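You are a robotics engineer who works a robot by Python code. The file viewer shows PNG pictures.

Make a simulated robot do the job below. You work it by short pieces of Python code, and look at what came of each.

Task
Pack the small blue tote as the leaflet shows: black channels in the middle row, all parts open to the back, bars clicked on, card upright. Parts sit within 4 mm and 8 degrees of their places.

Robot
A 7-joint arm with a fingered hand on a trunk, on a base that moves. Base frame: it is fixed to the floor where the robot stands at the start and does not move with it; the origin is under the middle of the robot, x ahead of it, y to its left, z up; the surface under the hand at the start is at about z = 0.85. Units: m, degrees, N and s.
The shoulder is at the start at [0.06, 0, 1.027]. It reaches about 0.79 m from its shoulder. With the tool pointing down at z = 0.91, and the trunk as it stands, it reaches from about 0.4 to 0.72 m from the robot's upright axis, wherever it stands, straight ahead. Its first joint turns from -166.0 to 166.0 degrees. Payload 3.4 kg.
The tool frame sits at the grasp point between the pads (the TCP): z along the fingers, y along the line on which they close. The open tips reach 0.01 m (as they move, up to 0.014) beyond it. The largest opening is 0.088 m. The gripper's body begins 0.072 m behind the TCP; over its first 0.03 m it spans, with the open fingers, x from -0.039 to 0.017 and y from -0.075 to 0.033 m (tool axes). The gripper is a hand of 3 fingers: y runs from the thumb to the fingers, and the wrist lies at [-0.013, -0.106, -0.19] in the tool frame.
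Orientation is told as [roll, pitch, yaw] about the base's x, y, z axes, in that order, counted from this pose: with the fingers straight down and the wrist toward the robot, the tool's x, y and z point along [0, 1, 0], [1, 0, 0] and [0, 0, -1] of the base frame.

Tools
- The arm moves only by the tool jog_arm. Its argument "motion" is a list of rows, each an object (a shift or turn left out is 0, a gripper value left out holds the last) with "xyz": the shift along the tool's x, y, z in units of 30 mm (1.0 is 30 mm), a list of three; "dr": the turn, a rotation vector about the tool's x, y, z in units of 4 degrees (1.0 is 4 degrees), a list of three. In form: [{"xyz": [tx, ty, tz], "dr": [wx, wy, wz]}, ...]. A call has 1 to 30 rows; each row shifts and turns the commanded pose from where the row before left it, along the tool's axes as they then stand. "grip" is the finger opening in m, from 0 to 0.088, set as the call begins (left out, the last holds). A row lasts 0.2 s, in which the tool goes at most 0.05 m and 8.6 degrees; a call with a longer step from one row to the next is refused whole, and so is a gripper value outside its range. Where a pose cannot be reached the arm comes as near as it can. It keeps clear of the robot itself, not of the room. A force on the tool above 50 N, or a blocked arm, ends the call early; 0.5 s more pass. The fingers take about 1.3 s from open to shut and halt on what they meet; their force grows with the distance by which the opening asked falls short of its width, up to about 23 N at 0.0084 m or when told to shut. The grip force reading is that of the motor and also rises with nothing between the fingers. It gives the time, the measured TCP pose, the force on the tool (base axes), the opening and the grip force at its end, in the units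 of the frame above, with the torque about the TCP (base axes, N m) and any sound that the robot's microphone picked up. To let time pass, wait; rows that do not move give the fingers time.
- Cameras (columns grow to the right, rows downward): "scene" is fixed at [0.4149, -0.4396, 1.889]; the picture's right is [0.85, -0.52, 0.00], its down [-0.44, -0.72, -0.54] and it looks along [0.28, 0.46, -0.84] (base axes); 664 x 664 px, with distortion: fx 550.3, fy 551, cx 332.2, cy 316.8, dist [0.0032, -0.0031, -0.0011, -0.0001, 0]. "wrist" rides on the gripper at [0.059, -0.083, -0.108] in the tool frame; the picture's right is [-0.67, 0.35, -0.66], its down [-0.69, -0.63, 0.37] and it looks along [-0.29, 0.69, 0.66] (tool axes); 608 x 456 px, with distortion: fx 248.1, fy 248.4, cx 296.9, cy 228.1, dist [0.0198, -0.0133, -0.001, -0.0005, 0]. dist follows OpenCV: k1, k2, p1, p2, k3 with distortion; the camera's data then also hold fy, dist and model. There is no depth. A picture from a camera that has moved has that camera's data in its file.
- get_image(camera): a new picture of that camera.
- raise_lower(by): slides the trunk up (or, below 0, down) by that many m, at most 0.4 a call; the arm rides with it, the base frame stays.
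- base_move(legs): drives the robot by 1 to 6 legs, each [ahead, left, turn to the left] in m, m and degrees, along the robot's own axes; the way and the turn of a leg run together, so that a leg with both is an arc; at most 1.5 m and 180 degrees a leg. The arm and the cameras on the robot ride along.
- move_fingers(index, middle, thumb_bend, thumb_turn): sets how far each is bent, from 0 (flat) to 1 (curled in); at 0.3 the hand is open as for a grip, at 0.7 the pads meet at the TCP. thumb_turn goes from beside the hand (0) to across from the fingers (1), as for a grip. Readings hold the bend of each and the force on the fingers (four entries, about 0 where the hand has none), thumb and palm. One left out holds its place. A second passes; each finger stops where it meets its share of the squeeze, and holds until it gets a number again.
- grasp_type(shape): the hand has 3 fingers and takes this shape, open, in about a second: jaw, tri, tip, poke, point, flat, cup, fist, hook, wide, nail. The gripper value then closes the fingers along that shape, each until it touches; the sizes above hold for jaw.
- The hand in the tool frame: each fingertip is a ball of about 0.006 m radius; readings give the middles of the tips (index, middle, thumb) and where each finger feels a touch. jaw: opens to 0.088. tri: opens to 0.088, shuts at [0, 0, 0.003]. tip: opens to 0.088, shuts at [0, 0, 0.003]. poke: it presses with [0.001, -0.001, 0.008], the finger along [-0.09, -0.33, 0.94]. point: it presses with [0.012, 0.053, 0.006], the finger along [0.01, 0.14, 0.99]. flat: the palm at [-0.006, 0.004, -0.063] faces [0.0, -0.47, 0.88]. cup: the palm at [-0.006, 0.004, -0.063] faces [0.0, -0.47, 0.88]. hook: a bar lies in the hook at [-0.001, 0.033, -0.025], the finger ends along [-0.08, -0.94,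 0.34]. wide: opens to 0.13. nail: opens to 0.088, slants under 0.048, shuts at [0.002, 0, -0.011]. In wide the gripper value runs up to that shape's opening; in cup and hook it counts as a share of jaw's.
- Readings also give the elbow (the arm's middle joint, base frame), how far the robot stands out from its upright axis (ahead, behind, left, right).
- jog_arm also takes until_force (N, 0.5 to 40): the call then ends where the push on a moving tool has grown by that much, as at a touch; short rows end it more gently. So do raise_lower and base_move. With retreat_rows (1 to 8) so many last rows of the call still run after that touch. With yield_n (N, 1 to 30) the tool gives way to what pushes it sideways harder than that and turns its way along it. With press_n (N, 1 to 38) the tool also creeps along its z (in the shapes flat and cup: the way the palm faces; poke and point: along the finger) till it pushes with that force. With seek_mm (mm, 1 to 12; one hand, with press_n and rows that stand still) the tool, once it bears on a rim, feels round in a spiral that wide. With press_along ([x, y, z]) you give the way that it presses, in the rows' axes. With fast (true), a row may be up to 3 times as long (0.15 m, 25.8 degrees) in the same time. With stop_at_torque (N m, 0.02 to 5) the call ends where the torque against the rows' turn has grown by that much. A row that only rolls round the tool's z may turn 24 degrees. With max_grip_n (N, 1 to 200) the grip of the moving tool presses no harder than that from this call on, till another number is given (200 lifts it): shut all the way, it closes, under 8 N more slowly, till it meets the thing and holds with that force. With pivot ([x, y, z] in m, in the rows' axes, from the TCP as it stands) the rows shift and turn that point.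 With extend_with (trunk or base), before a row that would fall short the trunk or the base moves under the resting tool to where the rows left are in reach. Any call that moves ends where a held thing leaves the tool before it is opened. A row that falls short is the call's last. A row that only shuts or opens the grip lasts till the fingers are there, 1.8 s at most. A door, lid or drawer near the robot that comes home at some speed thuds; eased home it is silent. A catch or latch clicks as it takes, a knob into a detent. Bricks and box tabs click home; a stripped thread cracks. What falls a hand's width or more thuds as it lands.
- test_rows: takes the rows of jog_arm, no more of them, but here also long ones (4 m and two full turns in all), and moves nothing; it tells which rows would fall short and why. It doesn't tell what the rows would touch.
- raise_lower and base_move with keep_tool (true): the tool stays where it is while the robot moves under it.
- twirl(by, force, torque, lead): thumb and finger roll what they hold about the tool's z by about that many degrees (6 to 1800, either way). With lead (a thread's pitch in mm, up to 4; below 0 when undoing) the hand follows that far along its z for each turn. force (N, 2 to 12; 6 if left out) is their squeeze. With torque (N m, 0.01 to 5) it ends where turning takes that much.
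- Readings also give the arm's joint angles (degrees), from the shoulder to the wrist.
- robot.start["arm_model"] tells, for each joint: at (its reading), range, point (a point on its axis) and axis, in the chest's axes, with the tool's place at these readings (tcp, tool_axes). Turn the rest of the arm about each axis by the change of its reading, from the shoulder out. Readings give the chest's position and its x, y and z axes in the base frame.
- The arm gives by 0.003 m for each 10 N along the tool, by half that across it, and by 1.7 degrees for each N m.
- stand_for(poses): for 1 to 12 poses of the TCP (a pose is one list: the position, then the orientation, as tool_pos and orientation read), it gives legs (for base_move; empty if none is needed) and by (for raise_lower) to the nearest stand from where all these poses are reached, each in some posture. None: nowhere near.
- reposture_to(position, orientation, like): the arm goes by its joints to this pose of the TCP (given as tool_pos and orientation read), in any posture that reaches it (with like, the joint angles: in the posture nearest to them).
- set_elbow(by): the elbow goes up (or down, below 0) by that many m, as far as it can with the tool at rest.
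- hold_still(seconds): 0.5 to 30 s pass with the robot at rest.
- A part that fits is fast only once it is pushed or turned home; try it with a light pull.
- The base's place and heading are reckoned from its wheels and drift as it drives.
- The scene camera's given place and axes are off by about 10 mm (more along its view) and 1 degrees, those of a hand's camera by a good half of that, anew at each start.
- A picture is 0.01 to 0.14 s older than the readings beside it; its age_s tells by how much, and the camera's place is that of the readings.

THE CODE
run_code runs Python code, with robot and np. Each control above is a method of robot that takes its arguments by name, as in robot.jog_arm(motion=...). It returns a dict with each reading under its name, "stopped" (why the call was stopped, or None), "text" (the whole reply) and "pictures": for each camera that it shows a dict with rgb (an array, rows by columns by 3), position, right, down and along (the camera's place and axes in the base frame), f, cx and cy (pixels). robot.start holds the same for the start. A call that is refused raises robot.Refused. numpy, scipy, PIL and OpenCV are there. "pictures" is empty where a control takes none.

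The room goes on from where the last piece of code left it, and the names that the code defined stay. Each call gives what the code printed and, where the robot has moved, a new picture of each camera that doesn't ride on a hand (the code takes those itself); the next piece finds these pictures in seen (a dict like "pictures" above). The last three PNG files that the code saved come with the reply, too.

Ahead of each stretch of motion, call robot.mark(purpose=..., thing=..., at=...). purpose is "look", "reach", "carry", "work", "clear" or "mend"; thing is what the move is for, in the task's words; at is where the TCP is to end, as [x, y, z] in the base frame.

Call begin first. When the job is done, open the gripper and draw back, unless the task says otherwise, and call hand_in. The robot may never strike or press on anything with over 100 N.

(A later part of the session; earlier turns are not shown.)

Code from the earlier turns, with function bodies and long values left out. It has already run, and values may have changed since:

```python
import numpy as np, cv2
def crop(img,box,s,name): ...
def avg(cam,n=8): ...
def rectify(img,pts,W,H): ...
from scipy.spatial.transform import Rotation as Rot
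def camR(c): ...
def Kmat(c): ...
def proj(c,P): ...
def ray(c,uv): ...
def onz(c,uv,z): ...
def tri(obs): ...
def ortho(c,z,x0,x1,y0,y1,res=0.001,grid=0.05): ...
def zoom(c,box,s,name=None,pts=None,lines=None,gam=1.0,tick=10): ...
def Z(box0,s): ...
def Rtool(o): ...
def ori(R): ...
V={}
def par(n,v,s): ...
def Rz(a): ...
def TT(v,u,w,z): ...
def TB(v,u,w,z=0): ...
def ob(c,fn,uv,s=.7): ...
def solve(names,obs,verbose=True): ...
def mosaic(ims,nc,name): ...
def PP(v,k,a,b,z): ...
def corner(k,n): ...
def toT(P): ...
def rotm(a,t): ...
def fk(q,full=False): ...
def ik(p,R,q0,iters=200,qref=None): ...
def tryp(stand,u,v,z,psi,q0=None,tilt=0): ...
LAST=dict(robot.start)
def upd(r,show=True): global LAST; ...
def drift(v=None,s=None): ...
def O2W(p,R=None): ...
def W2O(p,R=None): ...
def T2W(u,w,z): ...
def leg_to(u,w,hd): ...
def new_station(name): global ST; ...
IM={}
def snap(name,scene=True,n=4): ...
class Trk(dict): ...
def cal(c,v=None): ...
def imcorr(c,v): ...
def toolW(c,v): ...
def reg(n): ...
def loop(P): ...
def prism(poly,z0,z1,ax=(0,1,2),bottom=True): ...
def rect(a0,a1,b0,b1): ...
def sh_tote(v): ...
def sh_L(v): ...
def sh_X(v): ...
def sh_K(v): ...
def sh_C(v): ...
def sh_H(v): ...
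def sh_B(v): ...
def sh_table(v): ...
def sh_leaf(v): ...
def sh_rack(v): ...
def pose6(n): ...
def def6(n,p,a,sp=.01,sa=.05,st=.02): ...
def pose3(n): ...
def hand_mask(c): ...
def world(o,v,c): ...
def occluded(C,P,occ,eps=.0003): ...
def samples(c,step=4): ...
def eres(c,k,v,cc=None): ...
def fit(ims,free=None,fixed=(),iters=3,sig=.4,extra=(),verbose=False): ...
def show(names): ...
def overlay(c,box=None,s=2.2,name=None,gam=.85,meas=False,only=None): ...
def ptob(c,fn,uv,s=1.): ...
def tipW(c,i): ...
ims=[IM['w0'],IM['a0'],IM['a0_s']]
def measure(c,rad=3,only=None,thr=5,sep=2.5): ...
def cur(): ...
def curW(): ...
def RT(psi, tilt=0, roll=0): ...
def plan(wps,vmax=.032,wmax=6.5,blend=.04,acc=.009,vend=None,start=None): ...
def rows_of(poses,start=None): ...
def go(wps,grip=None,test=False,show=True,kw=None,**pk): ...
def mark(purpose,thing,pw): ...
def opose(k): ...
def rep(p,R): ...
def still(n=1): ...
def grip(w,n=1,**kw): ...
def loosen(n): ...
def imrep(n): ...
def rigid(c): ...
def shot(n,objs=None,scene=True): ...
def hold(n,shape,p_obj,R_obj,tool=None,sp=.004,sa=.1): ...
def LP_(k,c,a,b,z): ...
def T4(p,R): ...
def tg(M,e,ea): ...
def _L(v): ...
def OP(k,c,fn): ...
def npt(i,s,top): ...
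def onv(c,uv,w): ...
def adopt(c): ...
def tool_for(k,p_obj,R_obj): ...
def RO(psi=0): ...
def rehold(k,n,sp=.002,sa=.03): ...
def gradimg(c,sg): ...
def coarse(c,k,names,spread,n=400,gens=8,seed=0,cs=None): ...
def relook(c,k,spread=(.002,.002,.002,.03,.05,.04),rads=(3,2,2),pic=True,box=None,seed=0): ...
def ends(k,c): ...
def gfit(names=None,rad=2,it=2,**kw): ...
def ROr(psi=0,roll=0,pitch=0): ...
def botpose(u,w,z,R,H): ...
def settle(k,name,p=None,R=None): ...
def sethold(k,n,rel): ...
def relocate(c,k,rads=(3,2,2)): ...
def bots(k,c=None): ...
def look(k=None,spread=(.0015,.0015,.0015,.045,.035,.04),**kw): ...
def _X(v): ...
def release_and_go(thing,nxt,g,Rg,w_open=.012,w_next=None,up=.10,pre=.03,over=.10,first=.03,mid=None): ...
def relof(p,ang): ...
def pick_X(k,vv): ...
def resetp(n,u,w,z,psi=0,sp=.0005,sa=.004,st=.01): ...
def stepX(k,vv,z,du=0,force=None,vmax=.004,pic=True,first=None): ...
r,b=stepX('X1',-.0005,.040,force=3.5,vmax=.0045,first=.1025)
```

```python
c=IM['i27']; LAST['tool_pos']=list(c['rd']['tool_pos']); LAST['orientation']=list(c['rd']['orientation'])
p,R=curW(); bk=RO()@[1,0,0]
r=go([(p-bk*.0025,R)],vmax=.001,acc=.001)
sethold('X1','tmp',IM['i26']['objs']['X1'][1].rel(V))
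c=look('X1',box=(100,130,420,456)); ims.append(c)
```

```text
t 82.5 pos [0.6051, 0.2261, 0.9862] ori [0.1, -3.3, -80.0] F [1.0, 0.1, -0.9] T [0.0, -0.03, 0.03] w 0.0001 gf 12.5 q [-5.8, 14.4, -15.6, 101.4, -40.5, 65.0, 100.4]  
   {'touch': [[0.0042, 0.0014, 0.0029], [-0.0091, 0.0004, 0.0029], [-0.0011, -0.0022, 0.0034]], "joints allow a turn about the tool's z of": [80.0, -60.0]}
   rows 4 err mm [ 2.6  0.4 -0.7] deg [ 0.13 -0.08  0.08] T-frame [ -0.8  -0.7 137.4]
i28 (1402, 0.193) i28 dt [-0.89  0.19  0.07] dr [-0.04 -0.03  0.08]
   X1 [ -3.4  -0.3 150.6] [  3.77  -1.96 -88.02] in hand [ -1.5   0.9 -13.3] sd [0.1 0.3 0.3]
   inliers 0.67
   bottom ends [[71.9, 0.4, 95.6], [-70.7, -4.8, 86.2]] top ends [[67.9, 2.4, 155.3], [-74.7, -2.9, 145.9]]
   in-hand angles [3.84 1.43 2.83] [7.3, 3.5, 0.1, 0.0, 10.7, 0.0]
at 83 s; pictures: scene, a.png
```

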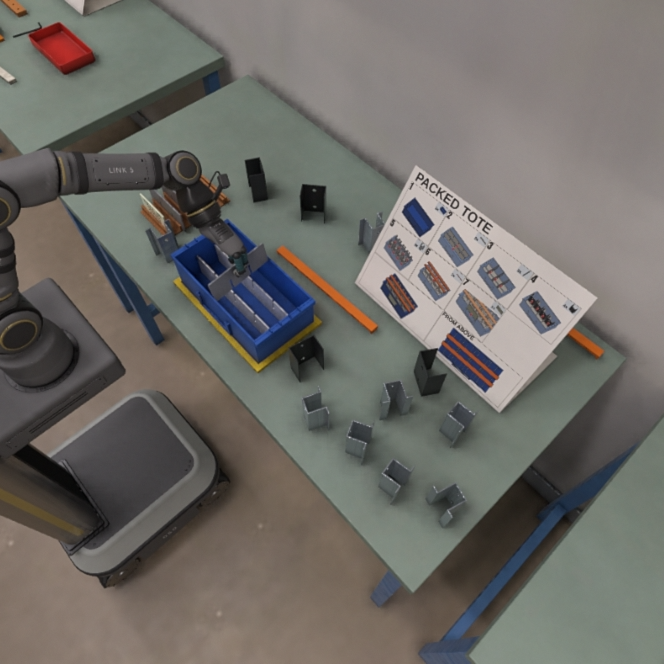

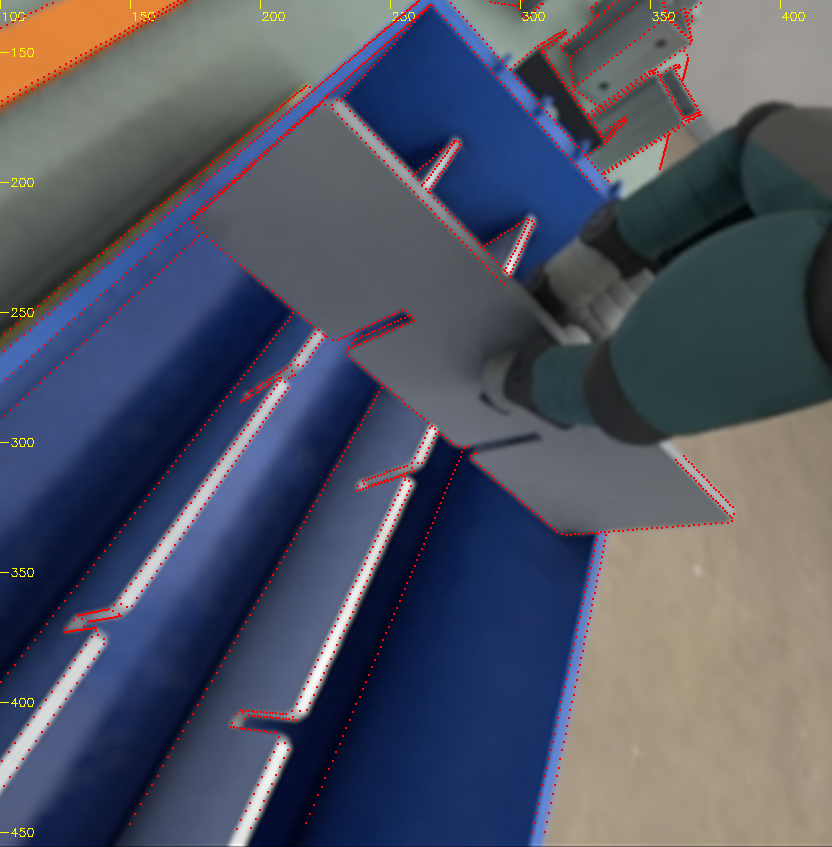

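```python
r=go([tool_for('X1',*botpose(.0002,-.0005,.087,ROr(-90,.8),V['XH']))],vmax=.002,wmax=.7,acc=.001,kw=dict(until_force=4))
c=look('X1',box=(100,130,420,456)); ims.append(c)
```

```text
t 84.3 pos [0.6058, 0.2276, 0.9817] ori [-2.7, -1.1, -82.0] F [1.1, -1.0, 0.5] T [0.01, 0.0, 0.03] w 0.0001 gf 12.1 q [-4.5, 17.6, -15.3, 97.1, -36.5, 68.4, 97.3]  
   {'touch': [[0.0041, 0.0011, 0.0032], [-0.0097, 0.0018, 0.0023], [-0.0003, -0.002, 0.0028]], "joints allow a turn about the tool's z of": [70.0, -60.0]}
   rows 8 err mm [-0.2  0.6 -0.6] deg [ 0.51 -0.2  -0.19] T-frame [  0.2   0.6 132.9]
i29 (1409, 0.189) i29 dt [ 0.09 -0.12 -0.08] dr [-0.09 -0.02  0.07]
   X1 [ -1.7   0.3 146.3] [  1.53  -1.19 -89.05] in hand [ -1.9   0.7 -13. ] sd [0.1 0.3 0.3]
   inliers 0.75
   bottom ends [[71.4, 0.3, 88.3], [-71.6, -2.2, 84.5]] top ends [[69.8, 1.5, 148.2], [-73.2, -1.0, 144.3]]
   in-hand angles [ 4.32 -0.21  3.9 ] [6.9, 3.8, 0.0, 0.0, 10.5, 0.0]
at 84 s; pictures: scene, a.png
```

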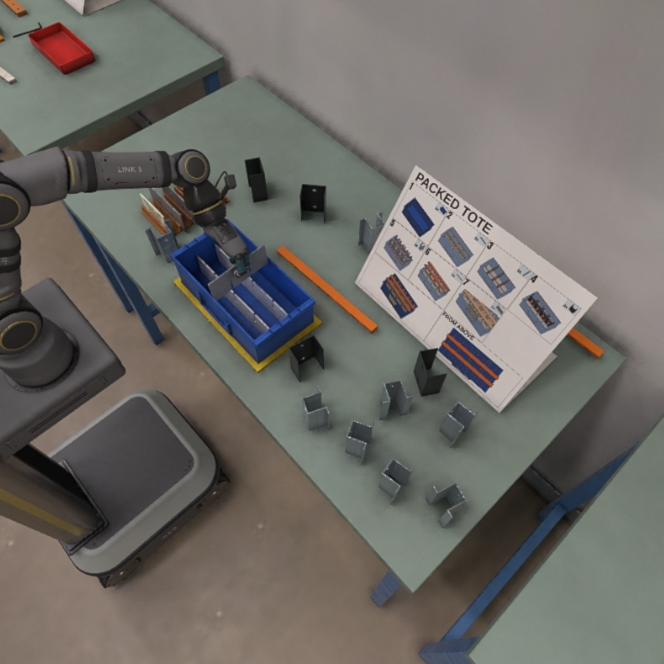

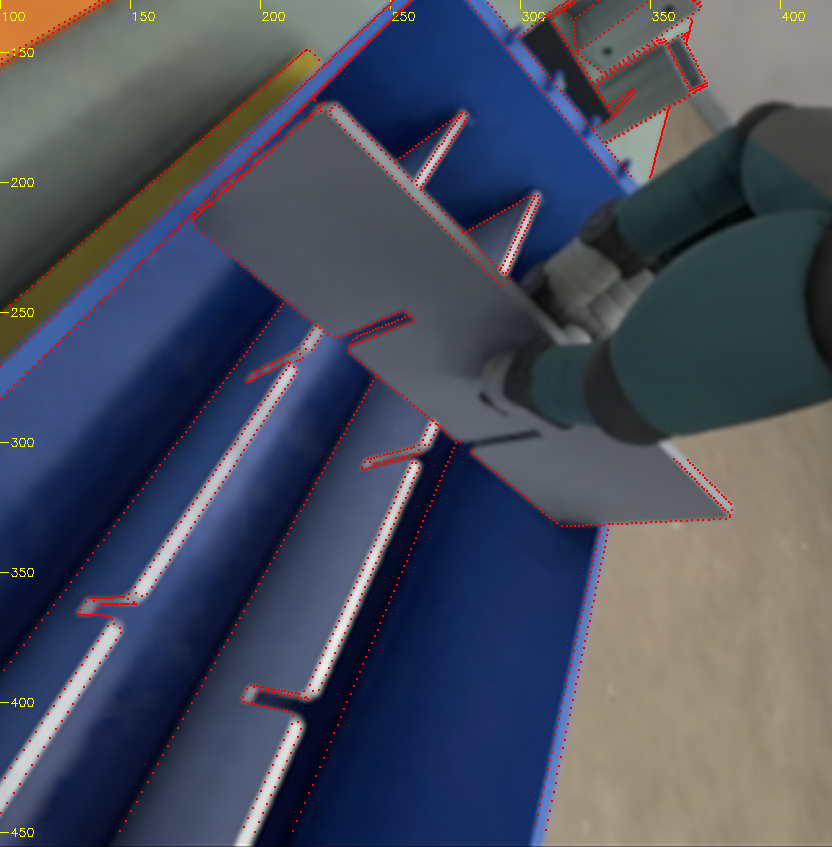

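```python
r,b=stepX('X1',-.0005,.068,du=.0002,force=4,vmax=.004,first=.083)
if not r['stopped'] and np.abs(b[:,1]+.0005).max()<.003:
    r,b=stepX('X1',-.0005,.040,du=.0002,force=4,vmax=.0045)
```

```text
t 86.5 pos [0.6061, 0.2263, 0.9662] ori [-4.6, -0.2, -83.1] F [0.2, 0.0, -0.2] T [0.0, 0.0, 0.01] w 0.0001 gf 12.2 q [-3.7, 20.5, -15.3, 95.8, -34.8, 68.6, 96.9]  
   {'touch': [[0.0043, 0.0013, 0.0033], [-0.0085, 0.0001, 0.0029], [0.0004, -0.0017, 0.0031]], "joints allow a turn about the tool's z of": [70.0, -60.0]}
   rows 10 err mm [-0.8 -1.   2.6] deg [-0.15  0.26 -0.14] T-frame [  0.2  -0.7 117.4]
i30 (1387, 0.192) i30 dt [ 0.33 -0.17  0.03] dr [-0.04 -0.06  0.02]
   X1 [ -0.4  -0.5 130.7] [  0.13   0.06 -91.36] in hand [ -1.7   0.5 -13.4] sd [0.1 0.3 0.3]
   inliers 0.69
   bottom ends [[71.2, -2.1, 71.0], [-71.8, 1.3, 70.7]] top ends [[71.1, -2.2, 130.9], [-71.9, 1.2, 130.6]]
   in-hand angles [4.63 0.08 2.63] [7.0, 3.9, 0.0, 0.0, 10.9, 0.0]
t 88.9 pos [0.607, 0.2268, 0.9334] ori [-4.7, -0.3, -82.0] F [0.5, 0.4, -0.3] T [0.03, 0.04, 0.02] w 0.0001 gf 12.0 q [-3.9, 23.1, -15.4, 98.7, -35.7, 63.7, 99.6]  
   {'touch': [[0.0039, 0.0009, 0.0031], [-0.0085, 0.0011, 0.0024], [-0.0005, -0.0017, 0.0029]], "joints allow a turn about the tool's z of": [80.0, -60.0]}
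   rows 10 err mm [ 0.4 -0.2 -1.9] deg [-0.02  0.08 -0.33] T-frame [ 1.2 -0.4 84.6]
i31 (1325, 0.193) i31 dt [-0.04 -0.21 -0.25] dr [ 0.03 -0.23 -0.04]
   X1 [ 0.6 -0.2 98. ] [ -0.66   0.08 -90.46] in hand [ -1.6   0.7 -13.1] sd [0.2 0.4 0.4]
   inliers 0.75
   bottom ends [[71.4, -0.7, 37.3], [-71.6, 0.4, 39.0]] top ends [[72.1, -0.8, 97.2], [-71.0, 0.3, 98.8]]
   in-hand angles [3.79 0.17 2.53] [6.8, 3.9, 0.1, 0.0, 10.9, 0.0]
at 89 s; pictures: scene, a.png
```

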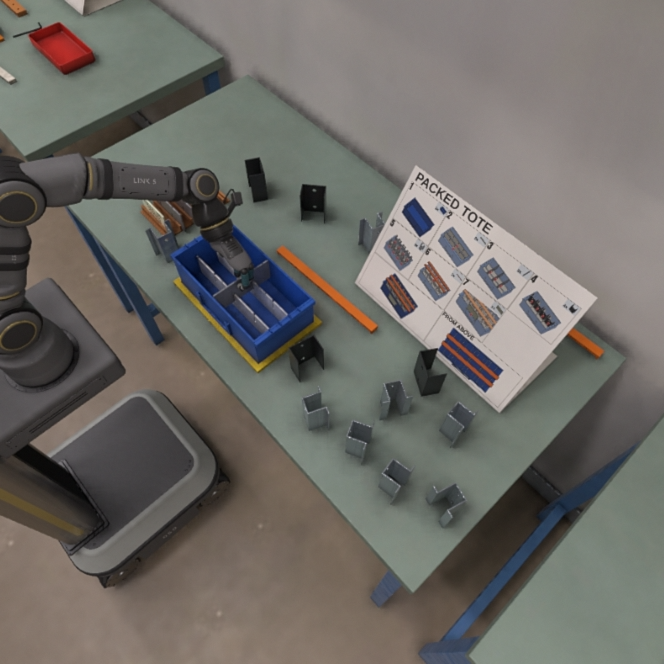

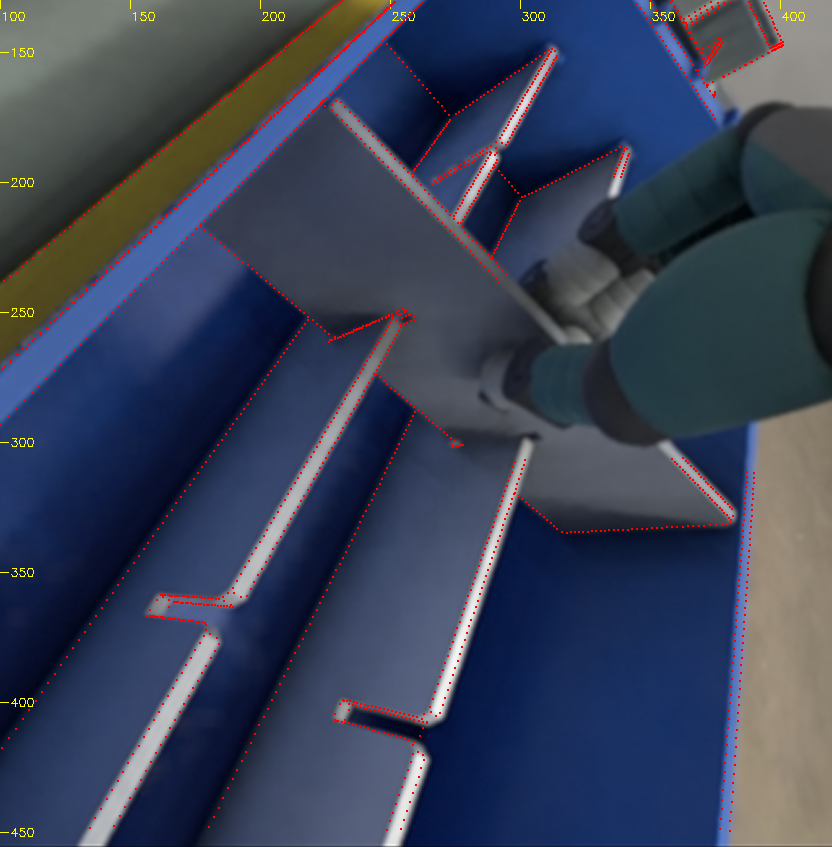

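```python
r=go([tool_for('X1',*botpose(.0002,-.0005,.002,ROr(-90.2,-.2),V['XH']))],vmax=.004,wmax=.7,acc=.002,kw=dict(until_force=5))
c=look('X1',box=(100,130,420,456)); ims.append(c)
```

```text
t 91.9 pos [0.6066, 0.2252, 0.9013] ori [-4.5, -0.3, -81.4] F [-1.2, 0.6, 1.5] T [0.01, -0.01, -0.03] w 0.0001 gf 11.5 q [-4.0, 26.2, -15.7, 101.0, -36.6, 58.8, 102.5] STOP stopped in row 11: the force on the tool changed by as much as was asked; the commanded pose now lies on the row's line, as far along as the tool got
   {'touch': [[0.0053, 0.0011, 0.0027], [-0.0097, 0.0017, 0.0021], [-0.0003, -0.0018, 0.0026]], "joints allow a turn about the tool's z of": [100.0, -60.0], 'stopped in row 11': "the force on the tool changed by as much as was asked; the commanded pose now lies on the row's line, as far along as the tool got"}
   rows 11 err mm [-0.2 -2.   3.8] deg [-0.03  0.52  0.37] T-frame [ 0.5 -1.9 52.5]
i32 (1275, 0.304) i32 dt [ 0.1   0.95 -0.38] dr [-0.11 -0.1  -0.07]
   X1 [ 1.4 -2.  64.2] [ -0.06   0.81 -90.2 ] in hand [ -0.6   1.5 -12.6] sd [1.4 0.7 0.7]
   inliers 0.63
   bottom ends [[72.8, -1.4, 4.2], [-70.2, -0.9, 4.3]] top ends [[72.9, -2.3, 64.1], [-70.2, -1.8, 64.2]]
   in-hand angles [4.4  1.   2.36] [6.5, 4.2, 0.1, 0.0, 11.4, 0.0]
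at 92 s; pictures: scene, a.png
```

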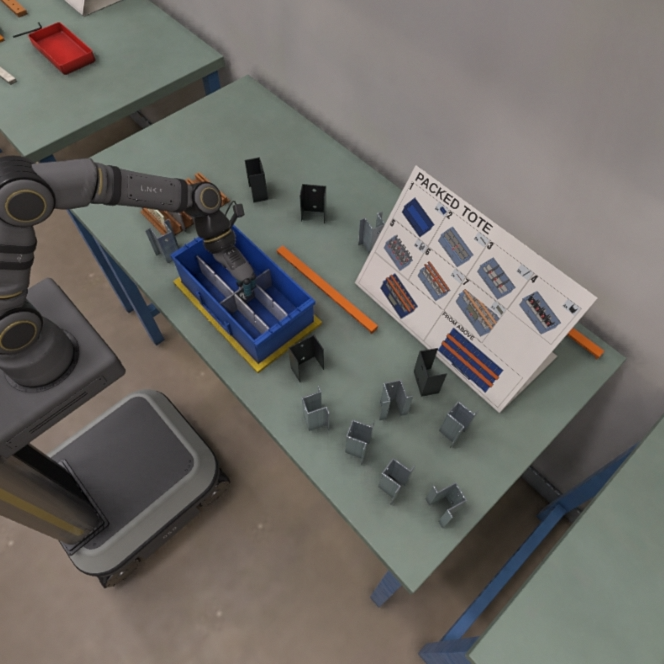

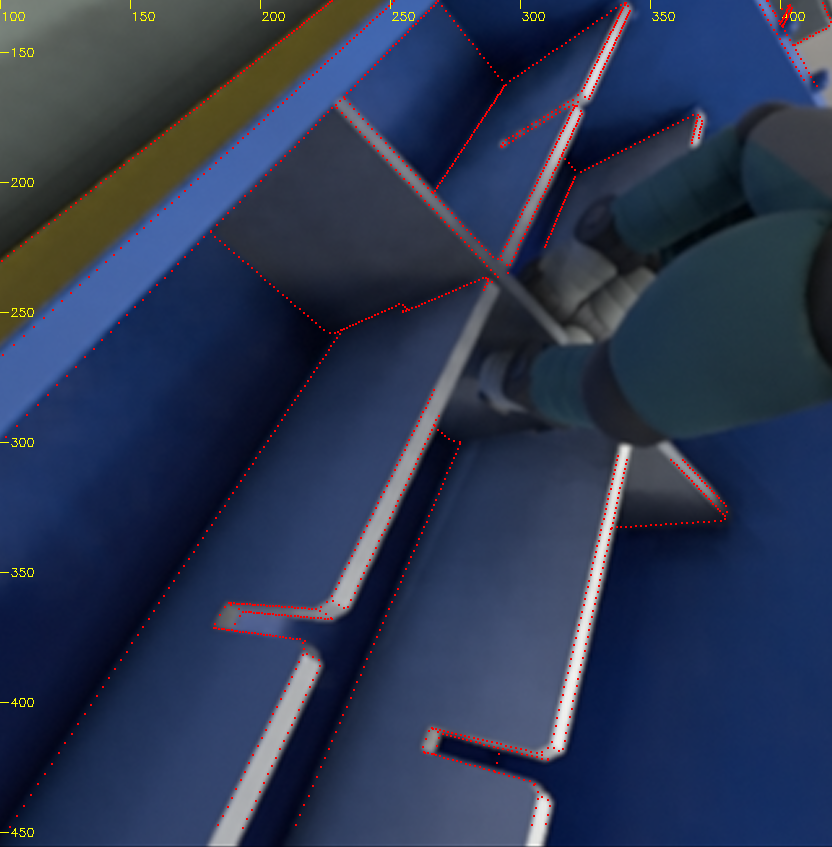

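```python
settle('X1','X1p',T2W(0,-.001,.065),RO(-90))
po,Ro=opose('X2'); g=po+Ro@[0.0003,0,-.011]
r=release_and_go('cross divider','cross divider',g,RT(0),w_open=.012,up=.085,over=.09)
c=look(pic=False); relocate(c,'X2'); overlay(c,(0,130,420,456),2,name='b.png')
HX=relof([0,2,-11.5],[0,3.8,0])
def pick_X(k,vv):
    po,Ro=opose(k); g=po+Ro@[0.0,0,-.011]
    go([(g,RT(0))],vmax=.012,acc=.005)
    grip(0,max_grip_n=12)
    sethold(k,'h'+k,HX)
    p,R=curW(); pa,Ra=tool_for(k,*botpose(0,vv,.108,RO(-75),V['XH']))
    mark('carry','cross divider',pa-[0,0,.103])
    go([(p+[0,0,.04],R)],vmax=.012,acc=.005,vend=.012,show=False)
    wp=[(p+[0,0,.135],RT(-8)),(pa+[0,0,.03],Ra),(pa,Ra)]
    go(wp,blend=.05,acc=.007)
    c=look(k,box=(100,130,420,456)); ims.append(c); return c
e=np.linalg.norm(toT(opose('X2')[0])[0,:2]-[.049,.3307])
if e<.003: c=pick_X('X2',-.0697)
```

```text
t 93.1 pos [0.6064, 0.2266, 0.9002] ori [-4.6, -0.3, -81.4] F [-0.4, 0.4, 0.2] T [-0.03, 0.02, -0.02] w 0.013 gf 0.0 q [-4.0, 26.3, -15.7, 101.0, -36.6, 58.8, 102.5]  
   {'mean force': [-0.24, 0.11, 1.07], "joints allow a turn about the tool's z of": [100.0, -60.0]}
   tips [[0.0054, 0.0114, 0.0036], [-0.0101, 0.0106, 0.0031], [0.0002, -0.0129, 0.0022]] [0.1, 0.1, 0.1, 0.0, 0.1, 0.0]
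t 99.2 pos [0.5926, 0.5615, 0.9322] ori [0.4, -0.3, 10.9] F [-0.7, -0.2, -0.3] T [-0.03, 0.03, -0.03] w 0.0126 gf 0.0 q [-20.6, 15.0, 2.8, 109.3, -36.5, 25.1, 53.1]  
   {"joints allow a turn about the tool's z of": [120.0, -10.0]}
   rows 22 err mm [1.1 0.4 0.3] deg [ 0.45 -0.22 -0.04] T-frame [ 50.6 331.   83.4]
i33 (540, 0.198) i33 dt [-0.55 -0.28  0.72] dr [-0.06 -0.01 -0.11]
(542, 0.215) X2 [ 49.1 330.5  63.8] [0.34 1.2  0.3 ] tool [ 49.9 330.2  84. ] [179.78  -0.32  89.86]
t 100.6 pos [0.592, 0.5618, 0.9026] ori [0.0, 0.1, 10.8] F [-0.4, -0.8, 0.3] T [0.0, 0.01, 0.0] w 0.0126 gf 0.1 q [-23.8, 18.7, -0.4, 110.6, -42.1, 21.5, 60.0]  
   {"joints allow a turn about the tool's z of": [120.0, -150.0]}
   rows 5 err mm [1.  1.  0.9] deg [-0.02  0.1  -0.15] T-frame [ 50.1 331.4  53.8]
t 101.8 pos [0.592, 0.5613, 0.9021] ori [-0.1, 0.1, 10.8] F [0.8, -0.2, 1.0] T [0.04, 0.0, 0.03] w 0.0001 gf 12.0 q [-23.8, 18.7, -0.5, 110.7, -42.2, 21.4, 60.0]  
   {'mean force': [0.03, 0.02, 0.64], 'touch': [[0.006, 0.002, 0.004], [-0.009, 0.0017, 0.003], [0.0001, -0.0013, 0.0023]], "joints allow a turn about the tool's z of": [120.0, -150.0]}
   tips [[0.006, 0.0055, 0.0029], [-0.0094, 0.0058, 0.0031], [0.0, -0.005, 0.0024]] [6.9, 2.9, 0.0, 0.0, 9.8, 0.0]
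t 108.5 pos [0.6212, 0.1591, 1.0023] ori [-0.1, -3.6, -64.1] F [-0.1, 0.3, -0.8] T [-0.03, -0.03, 0.03] w 0.0001 gf 12.1 q [2.6, 11.4, -18.9, 102.2, -39.5, 49.0, 77.0]  
   {'touch': [[0.0053, 0.0014, 0.0026], [-0.0077, 0.0015, 0.0029], [0.0009, -0.0027, 0.0035]], "joints allow a turn about the tool's z of": [90.0, -30.0]}
   rows 21 err mm [ 2.8 -0.5 -2.8] deg [ 0.14  0.18 -0.05] T-frame [  2.3 -69.5 153.5]
i34 (1117, 0.186) i34 dt [0.15 1.   0.72] dr [-0.03 -0.    0.1 ]
   X2 [  2.2 -69.7 165.6] [  2.41  -0.71 -73.64] in hand [ -0.6   1.8 -11.1] sd [0.1 0.3 0.3]
   inliers 0.73
   bottom ends [[73.4, -49.6, 108.8], [-63.7, -89.9, 102.8]] top ends [[70.8, -49.6, 168.6], [-66.3, -89.9, 162.6]]
   in-hand angles [2.6  2.91 1.28] [7.4, 4.0, 0.0, 0.0, 11.4, 0.0]
at 108 s; pictures: scene, b.png, a.png
```

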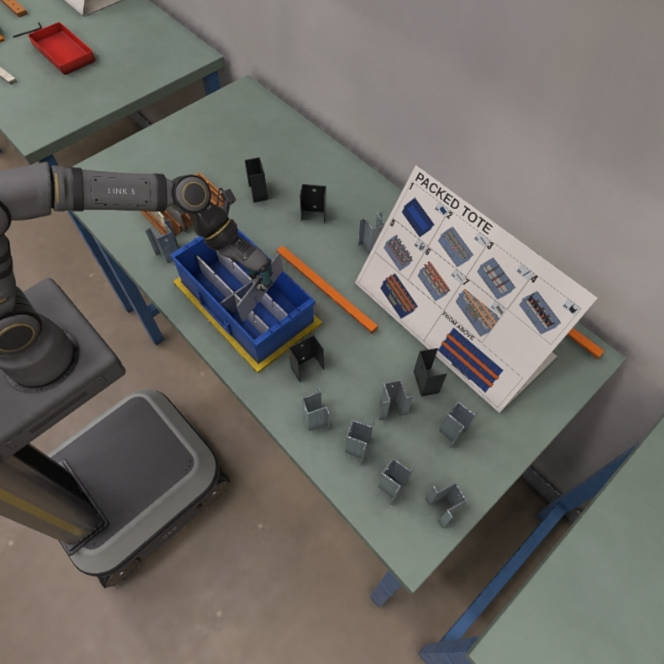

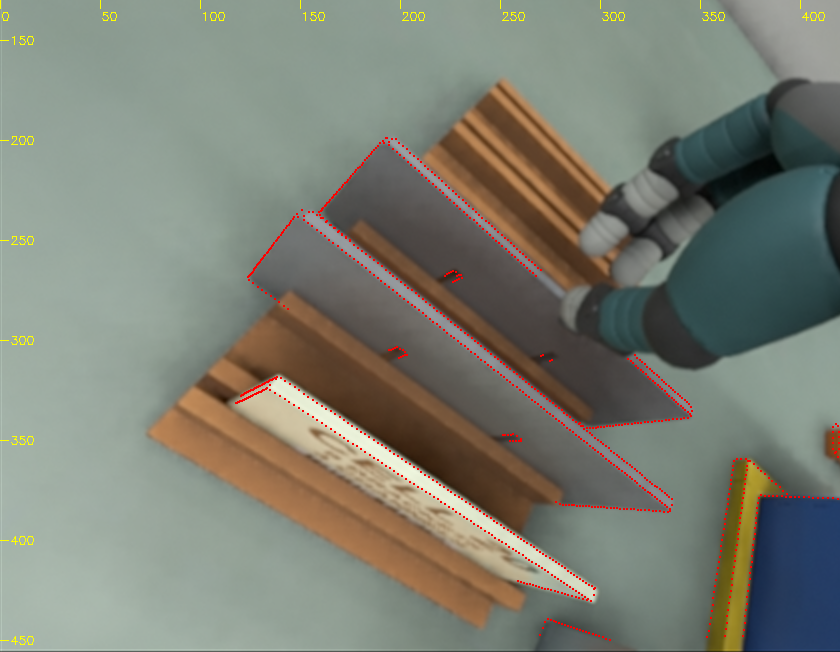

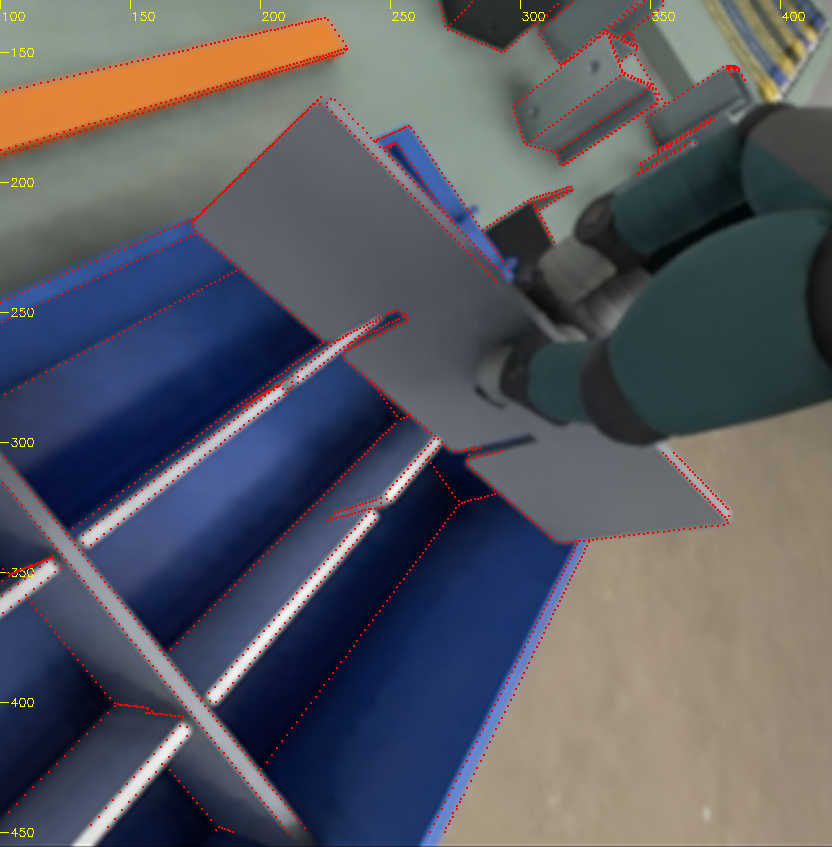

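```python
def enterX(k,vv):
    H=V['XH']
    wp=[tool_for(k,*botpose(0,vv,z,RO(a),H)) for z,a in ((.1045,-74),(.093,-74.5),(.071,-90))]
    r=go(wp,vmax=.004,wmax=2.2,acc=.002,blend=.002,kw=dict(until_force=4))
    c=look(k,box=(100,130,420,456)); ims.append(c); return r,bots(k,c)
r,b=enterX('X2',-.0697)
```

```text
t 111.5 pos [0.6202, 0.1585, 0.9686] ori [-2.5, -2.8, -80.1] F [1.0, -0.2, 1.0] T [0.02, 0.09, 0.02] w 0.0007 gf 12.4 q [0.8, 21.3, -20.0, 95.7, -37.2, 59.1, 90.3]  
   {'touch': [[0.005, 0.0019, 0.0029], [-0.0099, 0.0005, 0.0023], [0.0007, -0.0008, 0.0025]], "joints allow a turn about the tool's z of": [70.0, -50.0]}
   rows 13 err mm [ 1.4 -1.2  0.1] deg [ 0.17 -0.01  0.11] T-frame [  1.2 -69.9 119.8]
i35 (1197, 0.306) i35 dt [0.48 0.23 0.65] dr [-0.07 -0.1   0.09]
   X2 [  1.6 -69.5 131.2] [ -0.56  -0.27 -89.39] in hand [ -0.    1.4 -11. ] sd [0.2 0.7 0.7]
   inliers 0.06
score 0.507
i35 (1404, 0.227) X2 [  6.4 -70.3 131.9] [-23.31   1.02 -92.22] in hand [  4.7   2.1 -11.7]
i35 dt [0.56 0.25 0.74] dr [-0.05 -0.09  0.08]
   bottom ends [[48.4, -70.4, 48.6], [-82.9, -66.3, 105.2]] top ends [[72.0, -72.3, 103.6], [-59.3, -68.2, 160.2]]
   in-hand angles [-20.98   3.93  -1.15] [6.7, 5.1, 0.0, 0.1, 11.4, 0.0]
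at 111 s; pictures: scene, a.png
```

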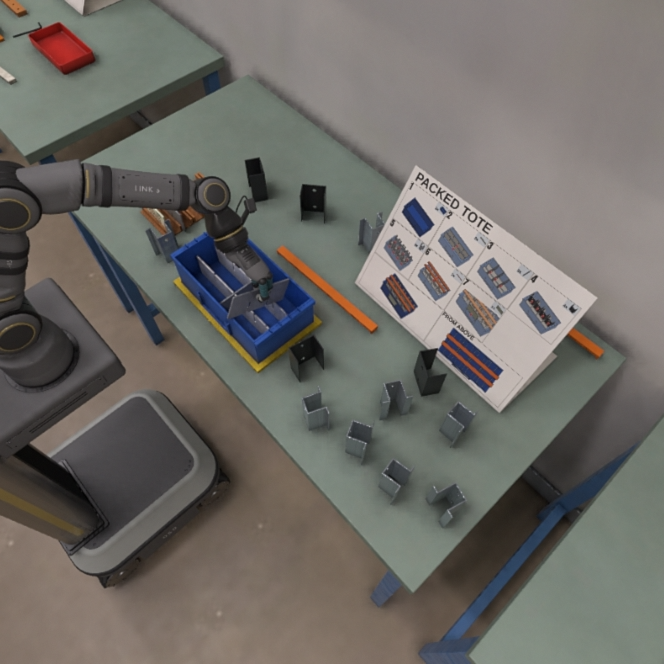

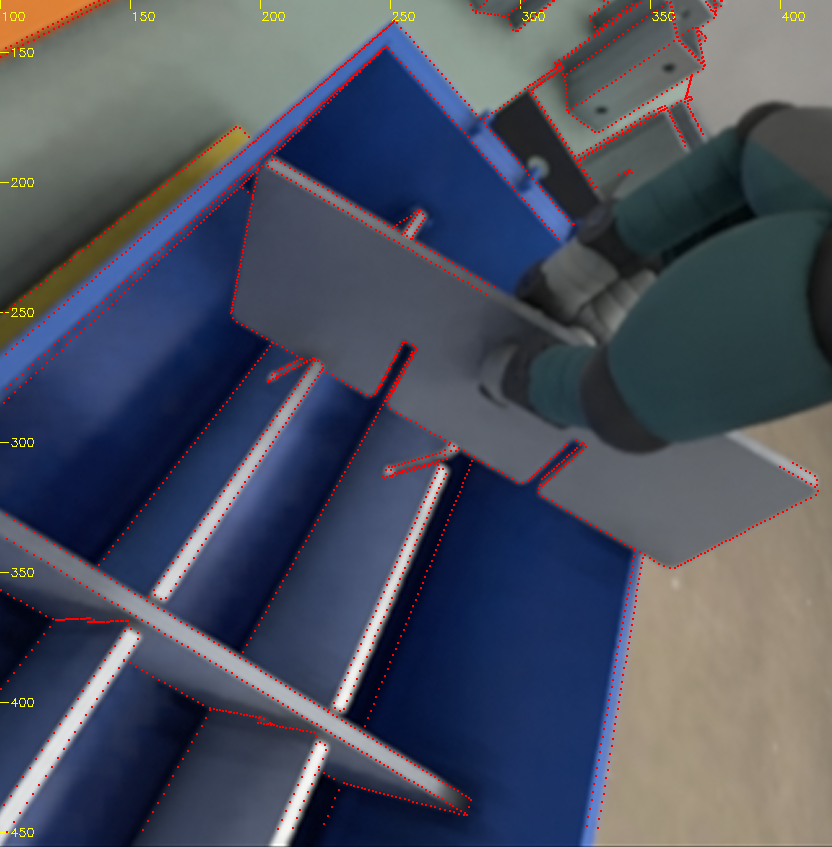

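```python
p,R=curW()
R2=Rot.from_rotvec(RO(-90)@[np.radians(14),0,0]).as_matrix()@R
mark('mend','cross divider',p+[0,0,.04])
r=go([(p+[0,0,.012],R),(p+[0,0,.04],Rz(np.radians(6))@R2)],vmax=.006,wmax=2.5,acc=.003,blend=.005)
c=look('X2',box=(100,130,420,456),spread=(.002,.0015,.0015,.04,.06,.04)); ims.append(c)
```

```text
t 113.8 pos [0.619, 0.1598, 1.0085] ori [11.7, -2.5, -75.0] F [0.1, 0.6, -0.3] T [-0.01, 0.0, -0.04] w 0.0007 gf 12.3 q [0.6, 7.6, -21.3, 106.6, -40.7, 46.1, 92.9]  
   {'touch': [[0.0038, 0.0025, 0.003], [-0.0091, 0.001, 0.0019], [0.0004, -0.0014, 0.0011]], "joints allow a turn about the tool's z of": [110.0, -30.0]}
   rows 10 err mm [-1.   0.  -0.6] deg [ 0.07 -0.06 -0.36] T-frame [  0.3 -68.4 159.7]
i36 (1058, 0.241) i36 dt [-0.19  0.47  0.16] dr [0.02 0.07 0.09]
   X2 [  0.6 -68.3 173.8] [ -5.13   1.3  -85.19] in hand [  3.1   1.3 -13.4] sd [0.3 0.3 0.3]
   inliers 0.08
score 0.656
i36 (1176, 0.19) X2 [ -0.4 -69.1 172.3] [  1.36   2.14 -87.19] in hand [  1.8   2.  -12.2]
i36 dt [-0.18  0.48  0.09] dr [0.01 0.08 0.1 ]
   bottom ends [[72.4, -63.3, 114.2], [-70.5, -70.2, 110.8]] top ends [[71.0, -65.6, 174.0], [-71.8, -72.5, 170.6]]
   in-hand angles [-10.36   4.29  -2.23] [7.8, 3.3, 0.0, 0.0, 11.0, 0.0]
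at 114 s; pictures: scene, a.png
```

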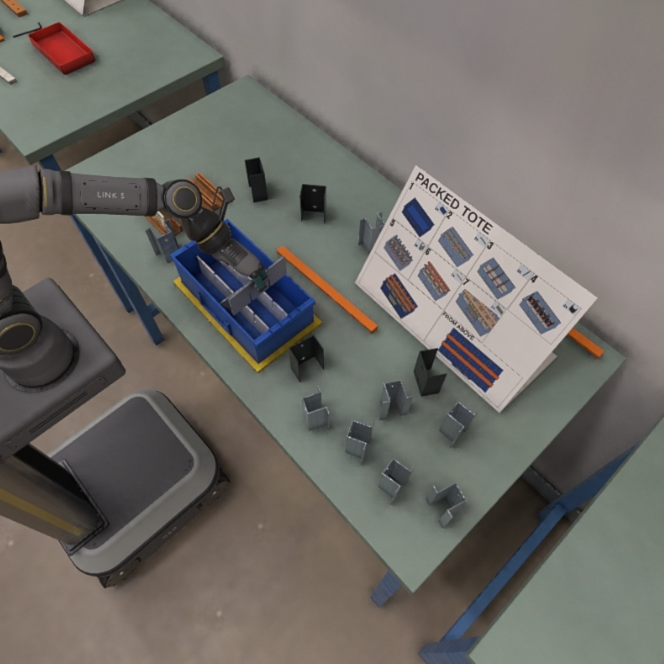

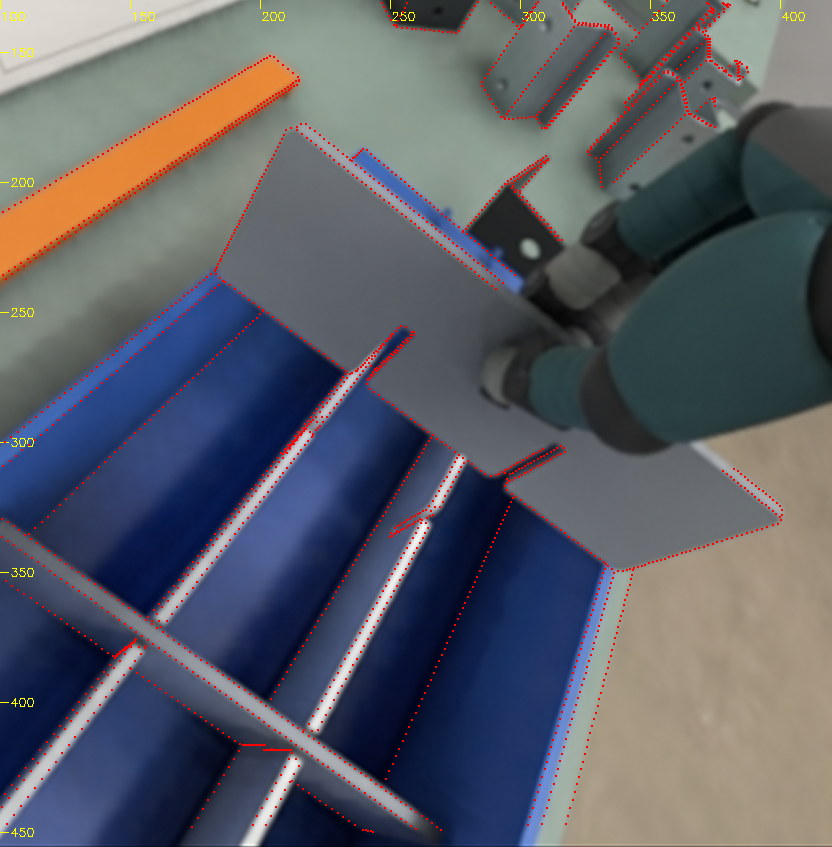

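```python
mark('carry','cross divider',T2W(0,-.0697,.053))
def askew(k,vv):
    H=V['XH']
    wp=[tool_for(k,*botpose(0,vv,z,RO(a),H)) for z,a in ((.106,-67),(.086,-67))]
    r=go(wp,vmax=.005,wmax=3,acc=.002,blend=.002,kw=dict(until_force=4))
    c=look(k,box=(100,130,420,456)); ims.append(c); return r,bots(k,c)
r,b=askew('X2',-.0697)
```

```text
t 117.1 pos [0.6178, 0.1596, 0.9823] ori [10.2, -4.5, -54.7] F [-0.2, -0.3, -0.3] T [0.0, 0.0, 0.0] w 0.0 gf 12.2 q [4.3, 4.9, -22.1, 115.4, -39.9, 27.2, 74.5]  
   {'touch': [[0.0043, 0.0014, 0.0028], [-0.009, 0.0017, 0.0033], [0.0002, -0.0009, 0.001]], "joints allow a turn about the tool's z of": [140.0, -10.0]}
   rows 14 err mm [-0.9  0.   0.1] deg [ 0.09  0.09 -0.07] T-frame [ -0.9 -68.4 133.5]
i37 (1207, 0.213) i37 dt [-0.05 -0.21  0.34] dr [-0.01  0.03 -0.04]
   X2 [ -1.3 -69.1 146.9] [  1.29  -0.31 -64.02] in hand [  1.8   1.  -12.9] sd [0.2 0.3 0.3]
   inliers 0.52
score 0.634
i37 (1246, 0.18) X2 [ -0.6 -70.4 146.1] [  1.2    0.58 -63.36] in hand [  1.7   2.4 -12. ]
i37 dt [-0.04 -0.21  0.34] dr [-0.01  0.03 -0.04]
   bottom ends [[64.2, -37.2, 87.8], [-63.7, -101.3, 84.8]] top ends [[63.3, -38.3, 147.6], [-64.5, -102.4, 144.6]]
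   in-hand angles [-8.83  5.4   1.41] [6.4, 3.7, 0.1, 0.1, 10.0, 0.1]
at 117 s; pictures: scene, a.png
```

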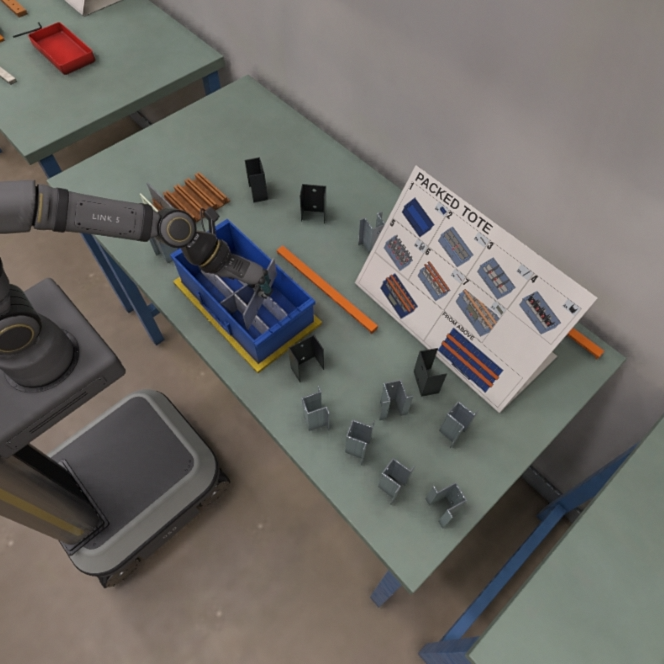

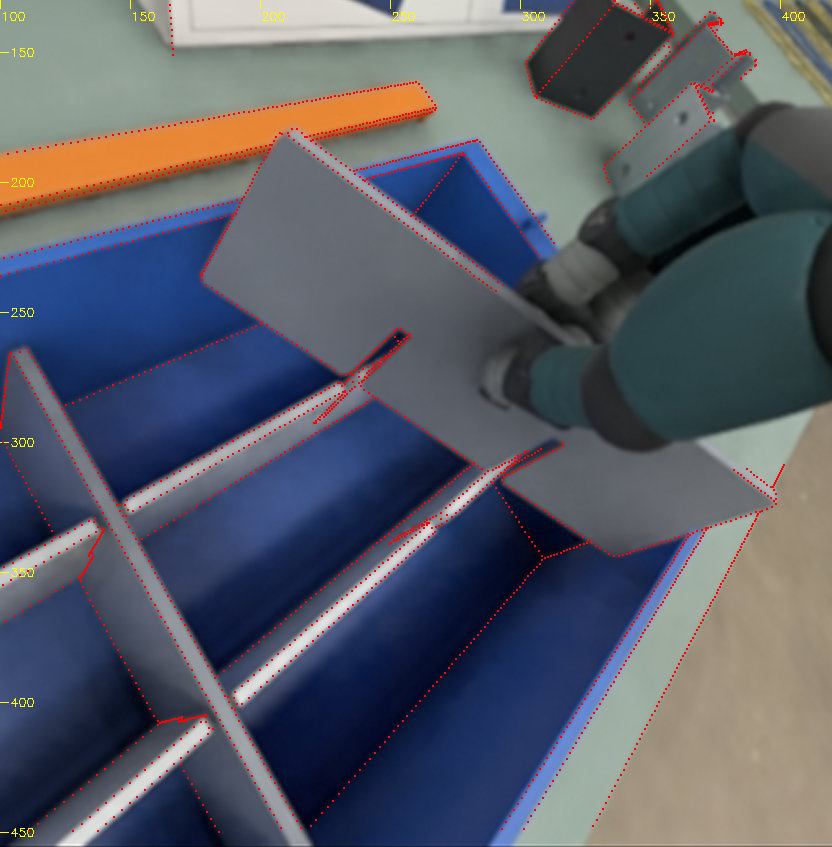

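```python
def square(k,vv):
    H=V['XH']
    wp=[tool_for(k,*botpose(0,vv,z,RO(a),H)) for z,a in ((.076,-85),(.071,-90))]
    r=go(wp,vmax=.004,wmax=3,acc=.002,blend=.002,kw=dict(until_force=4))
    c=look(k,box=(100,130,420,456)); ims.append(c); return r,bots(k,c)
r,b=square('X2',-.0697)
```

```text
t 119.8 pos [0.6212, 0.1594, 0.9673] ori [9.0, -5.3, -81.0] F [0.0, 0.0, -0.2] T [0.0, 0.02, 0.01] w 0.0002 gf 12.0 q [-2.8, 14.9, -22.6, 106.8, -45.9, 48.1, 105.5]  
   {'touch': [[0.004, 0.0023, 0.0027], [-0.0088, 0.0018, 0.0018], [-0.0009, -0.0013, 0.0023]], "joints allow a turn about the tool's z of": [120.0, -40.0]}
   rows 11 err mm [ 2.2 -0.4 -0.1] deg [-0.19 -0.03  0.29] T-frame [  2.4 -69.2 118.5]
i38 (1295, 0.216) i38 dt [-0.15  0.67  0.32] dr [-0.09 -0.06  0.04]
   X2 [  1.1 -69.1 130.7] [ -0.44  -0.15 -90.15] in hand [  1.5   2.3 -12.1] sd [0.2 0.2 0.3]
   inliers 0.78
   bottom ends [[72.2, -69.4, 70.2], [-70.9, -69.0, 71.3]] top ends [[72.6, -69.3, 130.1], [-70.4, -68.9, 131.2]]
   in-hand angles [-9.36  5.47  0.92] [6.8, 3.5, 0.1, 0.0, 10.2, 0.0]
at 120 s; pictures: scene, a.png
```

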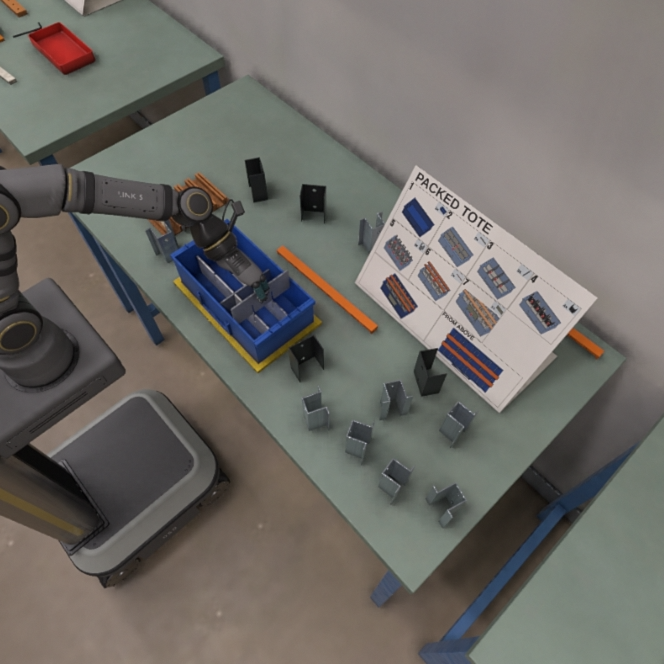

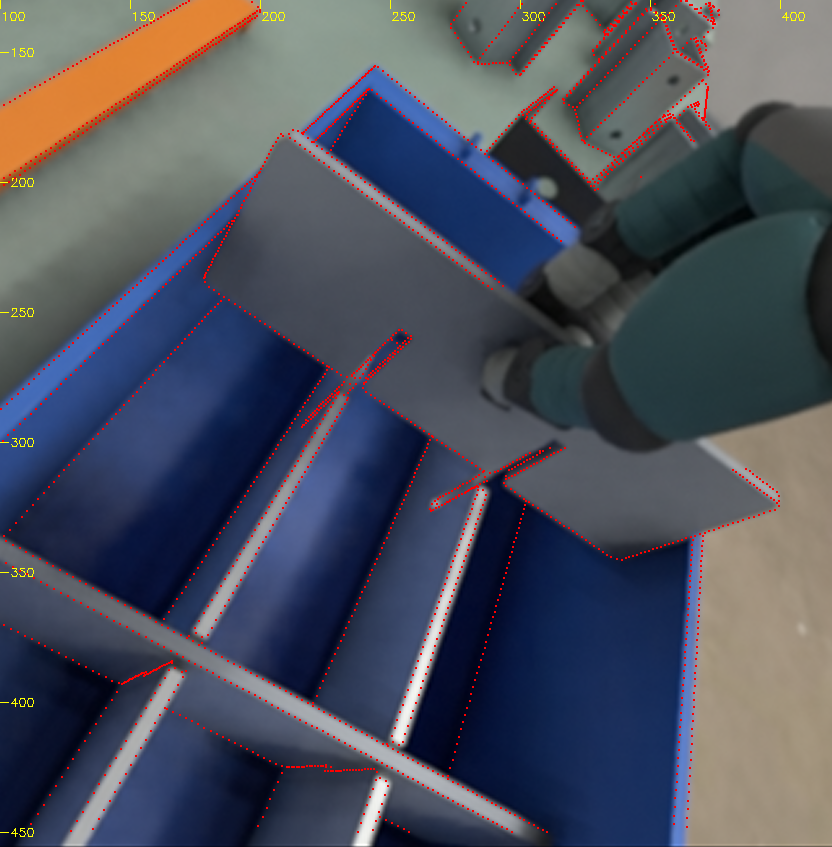

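```python
def finishX(k,vv):
    r,b=stepX(k,vv,.040,du=.0001,force=4,vmax=.0045)
    if not r['stopped'] and np.abs(b[:,1]-vv).max()<.0025 and abs(b[0,2]-b[1,2])<.004:
        r=go([tool_for(k,*botpose(.0001,vv,.002,RO(-90),V['XH']))],vmax=.004,wmax=.7,acc=.002,kw=dict(until_force=5))
        c=look(k,box=(100,130,420,456)); ims.append(c)
finishX('X2',-.0697)
```

```text
t 122.0 pos [0.62, 0.1592, 0.9351] ori [9.4, -5.1, -81.1] F [1.4, 0.6, -0.5] T [-0.01, 0.03, -0.04] w 0.0002 gf 12.2 q [-2.8, 18.0, -23.3, 109.4, -47.8, 43.4, 110.0]  
   {'touch': [[0.0039, 0.0023, 0.0022], [-0.0089, 0.0022, 0.0018], [-0.0007, -0.0009, 0.0029]], "joints allow a turn about the tool's z of": [120.0, -50.0]}
   rows 10 err mm [ 0.6 -0.5 -1.3] deg [ 0.13  0.11 -0.25] T-frame [  1.1 -69.2  86.3]
i39 (1363, 0.252) i39 dt [ 0.42 -0.12 -0.44] dr [-0.04 -0.02  0.06]
   X2 [ -0.3 -70.6  99. ] [  0.23   0.14 -90.  ] in hand [  1.3   2.2 -12.2] sd [0.2 0.3 0.4]
   inliers 0.64
   bottom ends [[71.5, -70.5, 39.4], [-71.6, -70.5, 38.8]] top ends [[71.2, -70.6, 99.3], [-71.8, -70.6, 98.7]]
   in-hand angles [-9.    5.51  1.06] [6.7, 3.4, 0.1, 0.1, 10.1, 0.0]
t 125.3 pos [0.6208, 0.159, 0.9019] ori [9.4, -5.1, -81.1] F [0.7, -0.3, 0.2] T [-0.02, -0.01, 0.02] w 0.0002 gf 11.6 q [-3.7, 22.3, -24.1, 111.1, -50.1, 39.2, 115.6] STOP stopped in row 12: the force on the tool changed by as much as was asked; the commanded pose now lies on the row's line, as far along as the tool got
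   {'touch': [[0.0035, 0.0017, 0.0027], [-0.0088, 0.0023, 0.0026], [0.0001, -0.0008, 0.0023]], "joints allow a turn about the tool's z of": [130.0, -40.0], 'stopped in row 12': "the force on the tool changed by as much as was asked; the commanded pose now lies on the row's line, as far along as the tool got"}
   rows 12 err mm [ 1.2 -0.7  3.6] deg [ 0.21 -0.23 -0.11] T-frame [  1.9 -69.6  53.1]
i40 (1421, 0.286) i40 dt [-0.06  0.41 -0.3 ] dr [-0.08 -0.02  0.07]
   X2 [ -0.2 -69.3  65.5] [  0.2   -0.01 -90.01] in hand [  1.3   1.9 -12.6] sd [0.2 0.5 0.6]
   inliers 0.50
score 0.491
i40 (1403, 0.287) X2 [  0.9 -69.8  64.9] [  3.14  -1.36 -87.02] in hand [  2.3   2.4 -11.9]
i40 dt [-0.06  0.41 -0.3 ] dr [-0.08 -0.02  0.07]
   bottom ends [[75.5, -67.3, 9.1], [-67.1, -74.9, 1.2]] top ends [[72.2, -66.0, 68.9], [-70.4, -73.6, 61.0]]
   in-hand angles [-5.8   4.52  4.21] [6.8, 4.0, 0.1, 0.0, 10.5, 0.0]
at 125 s; pictures: scene, a.png
```

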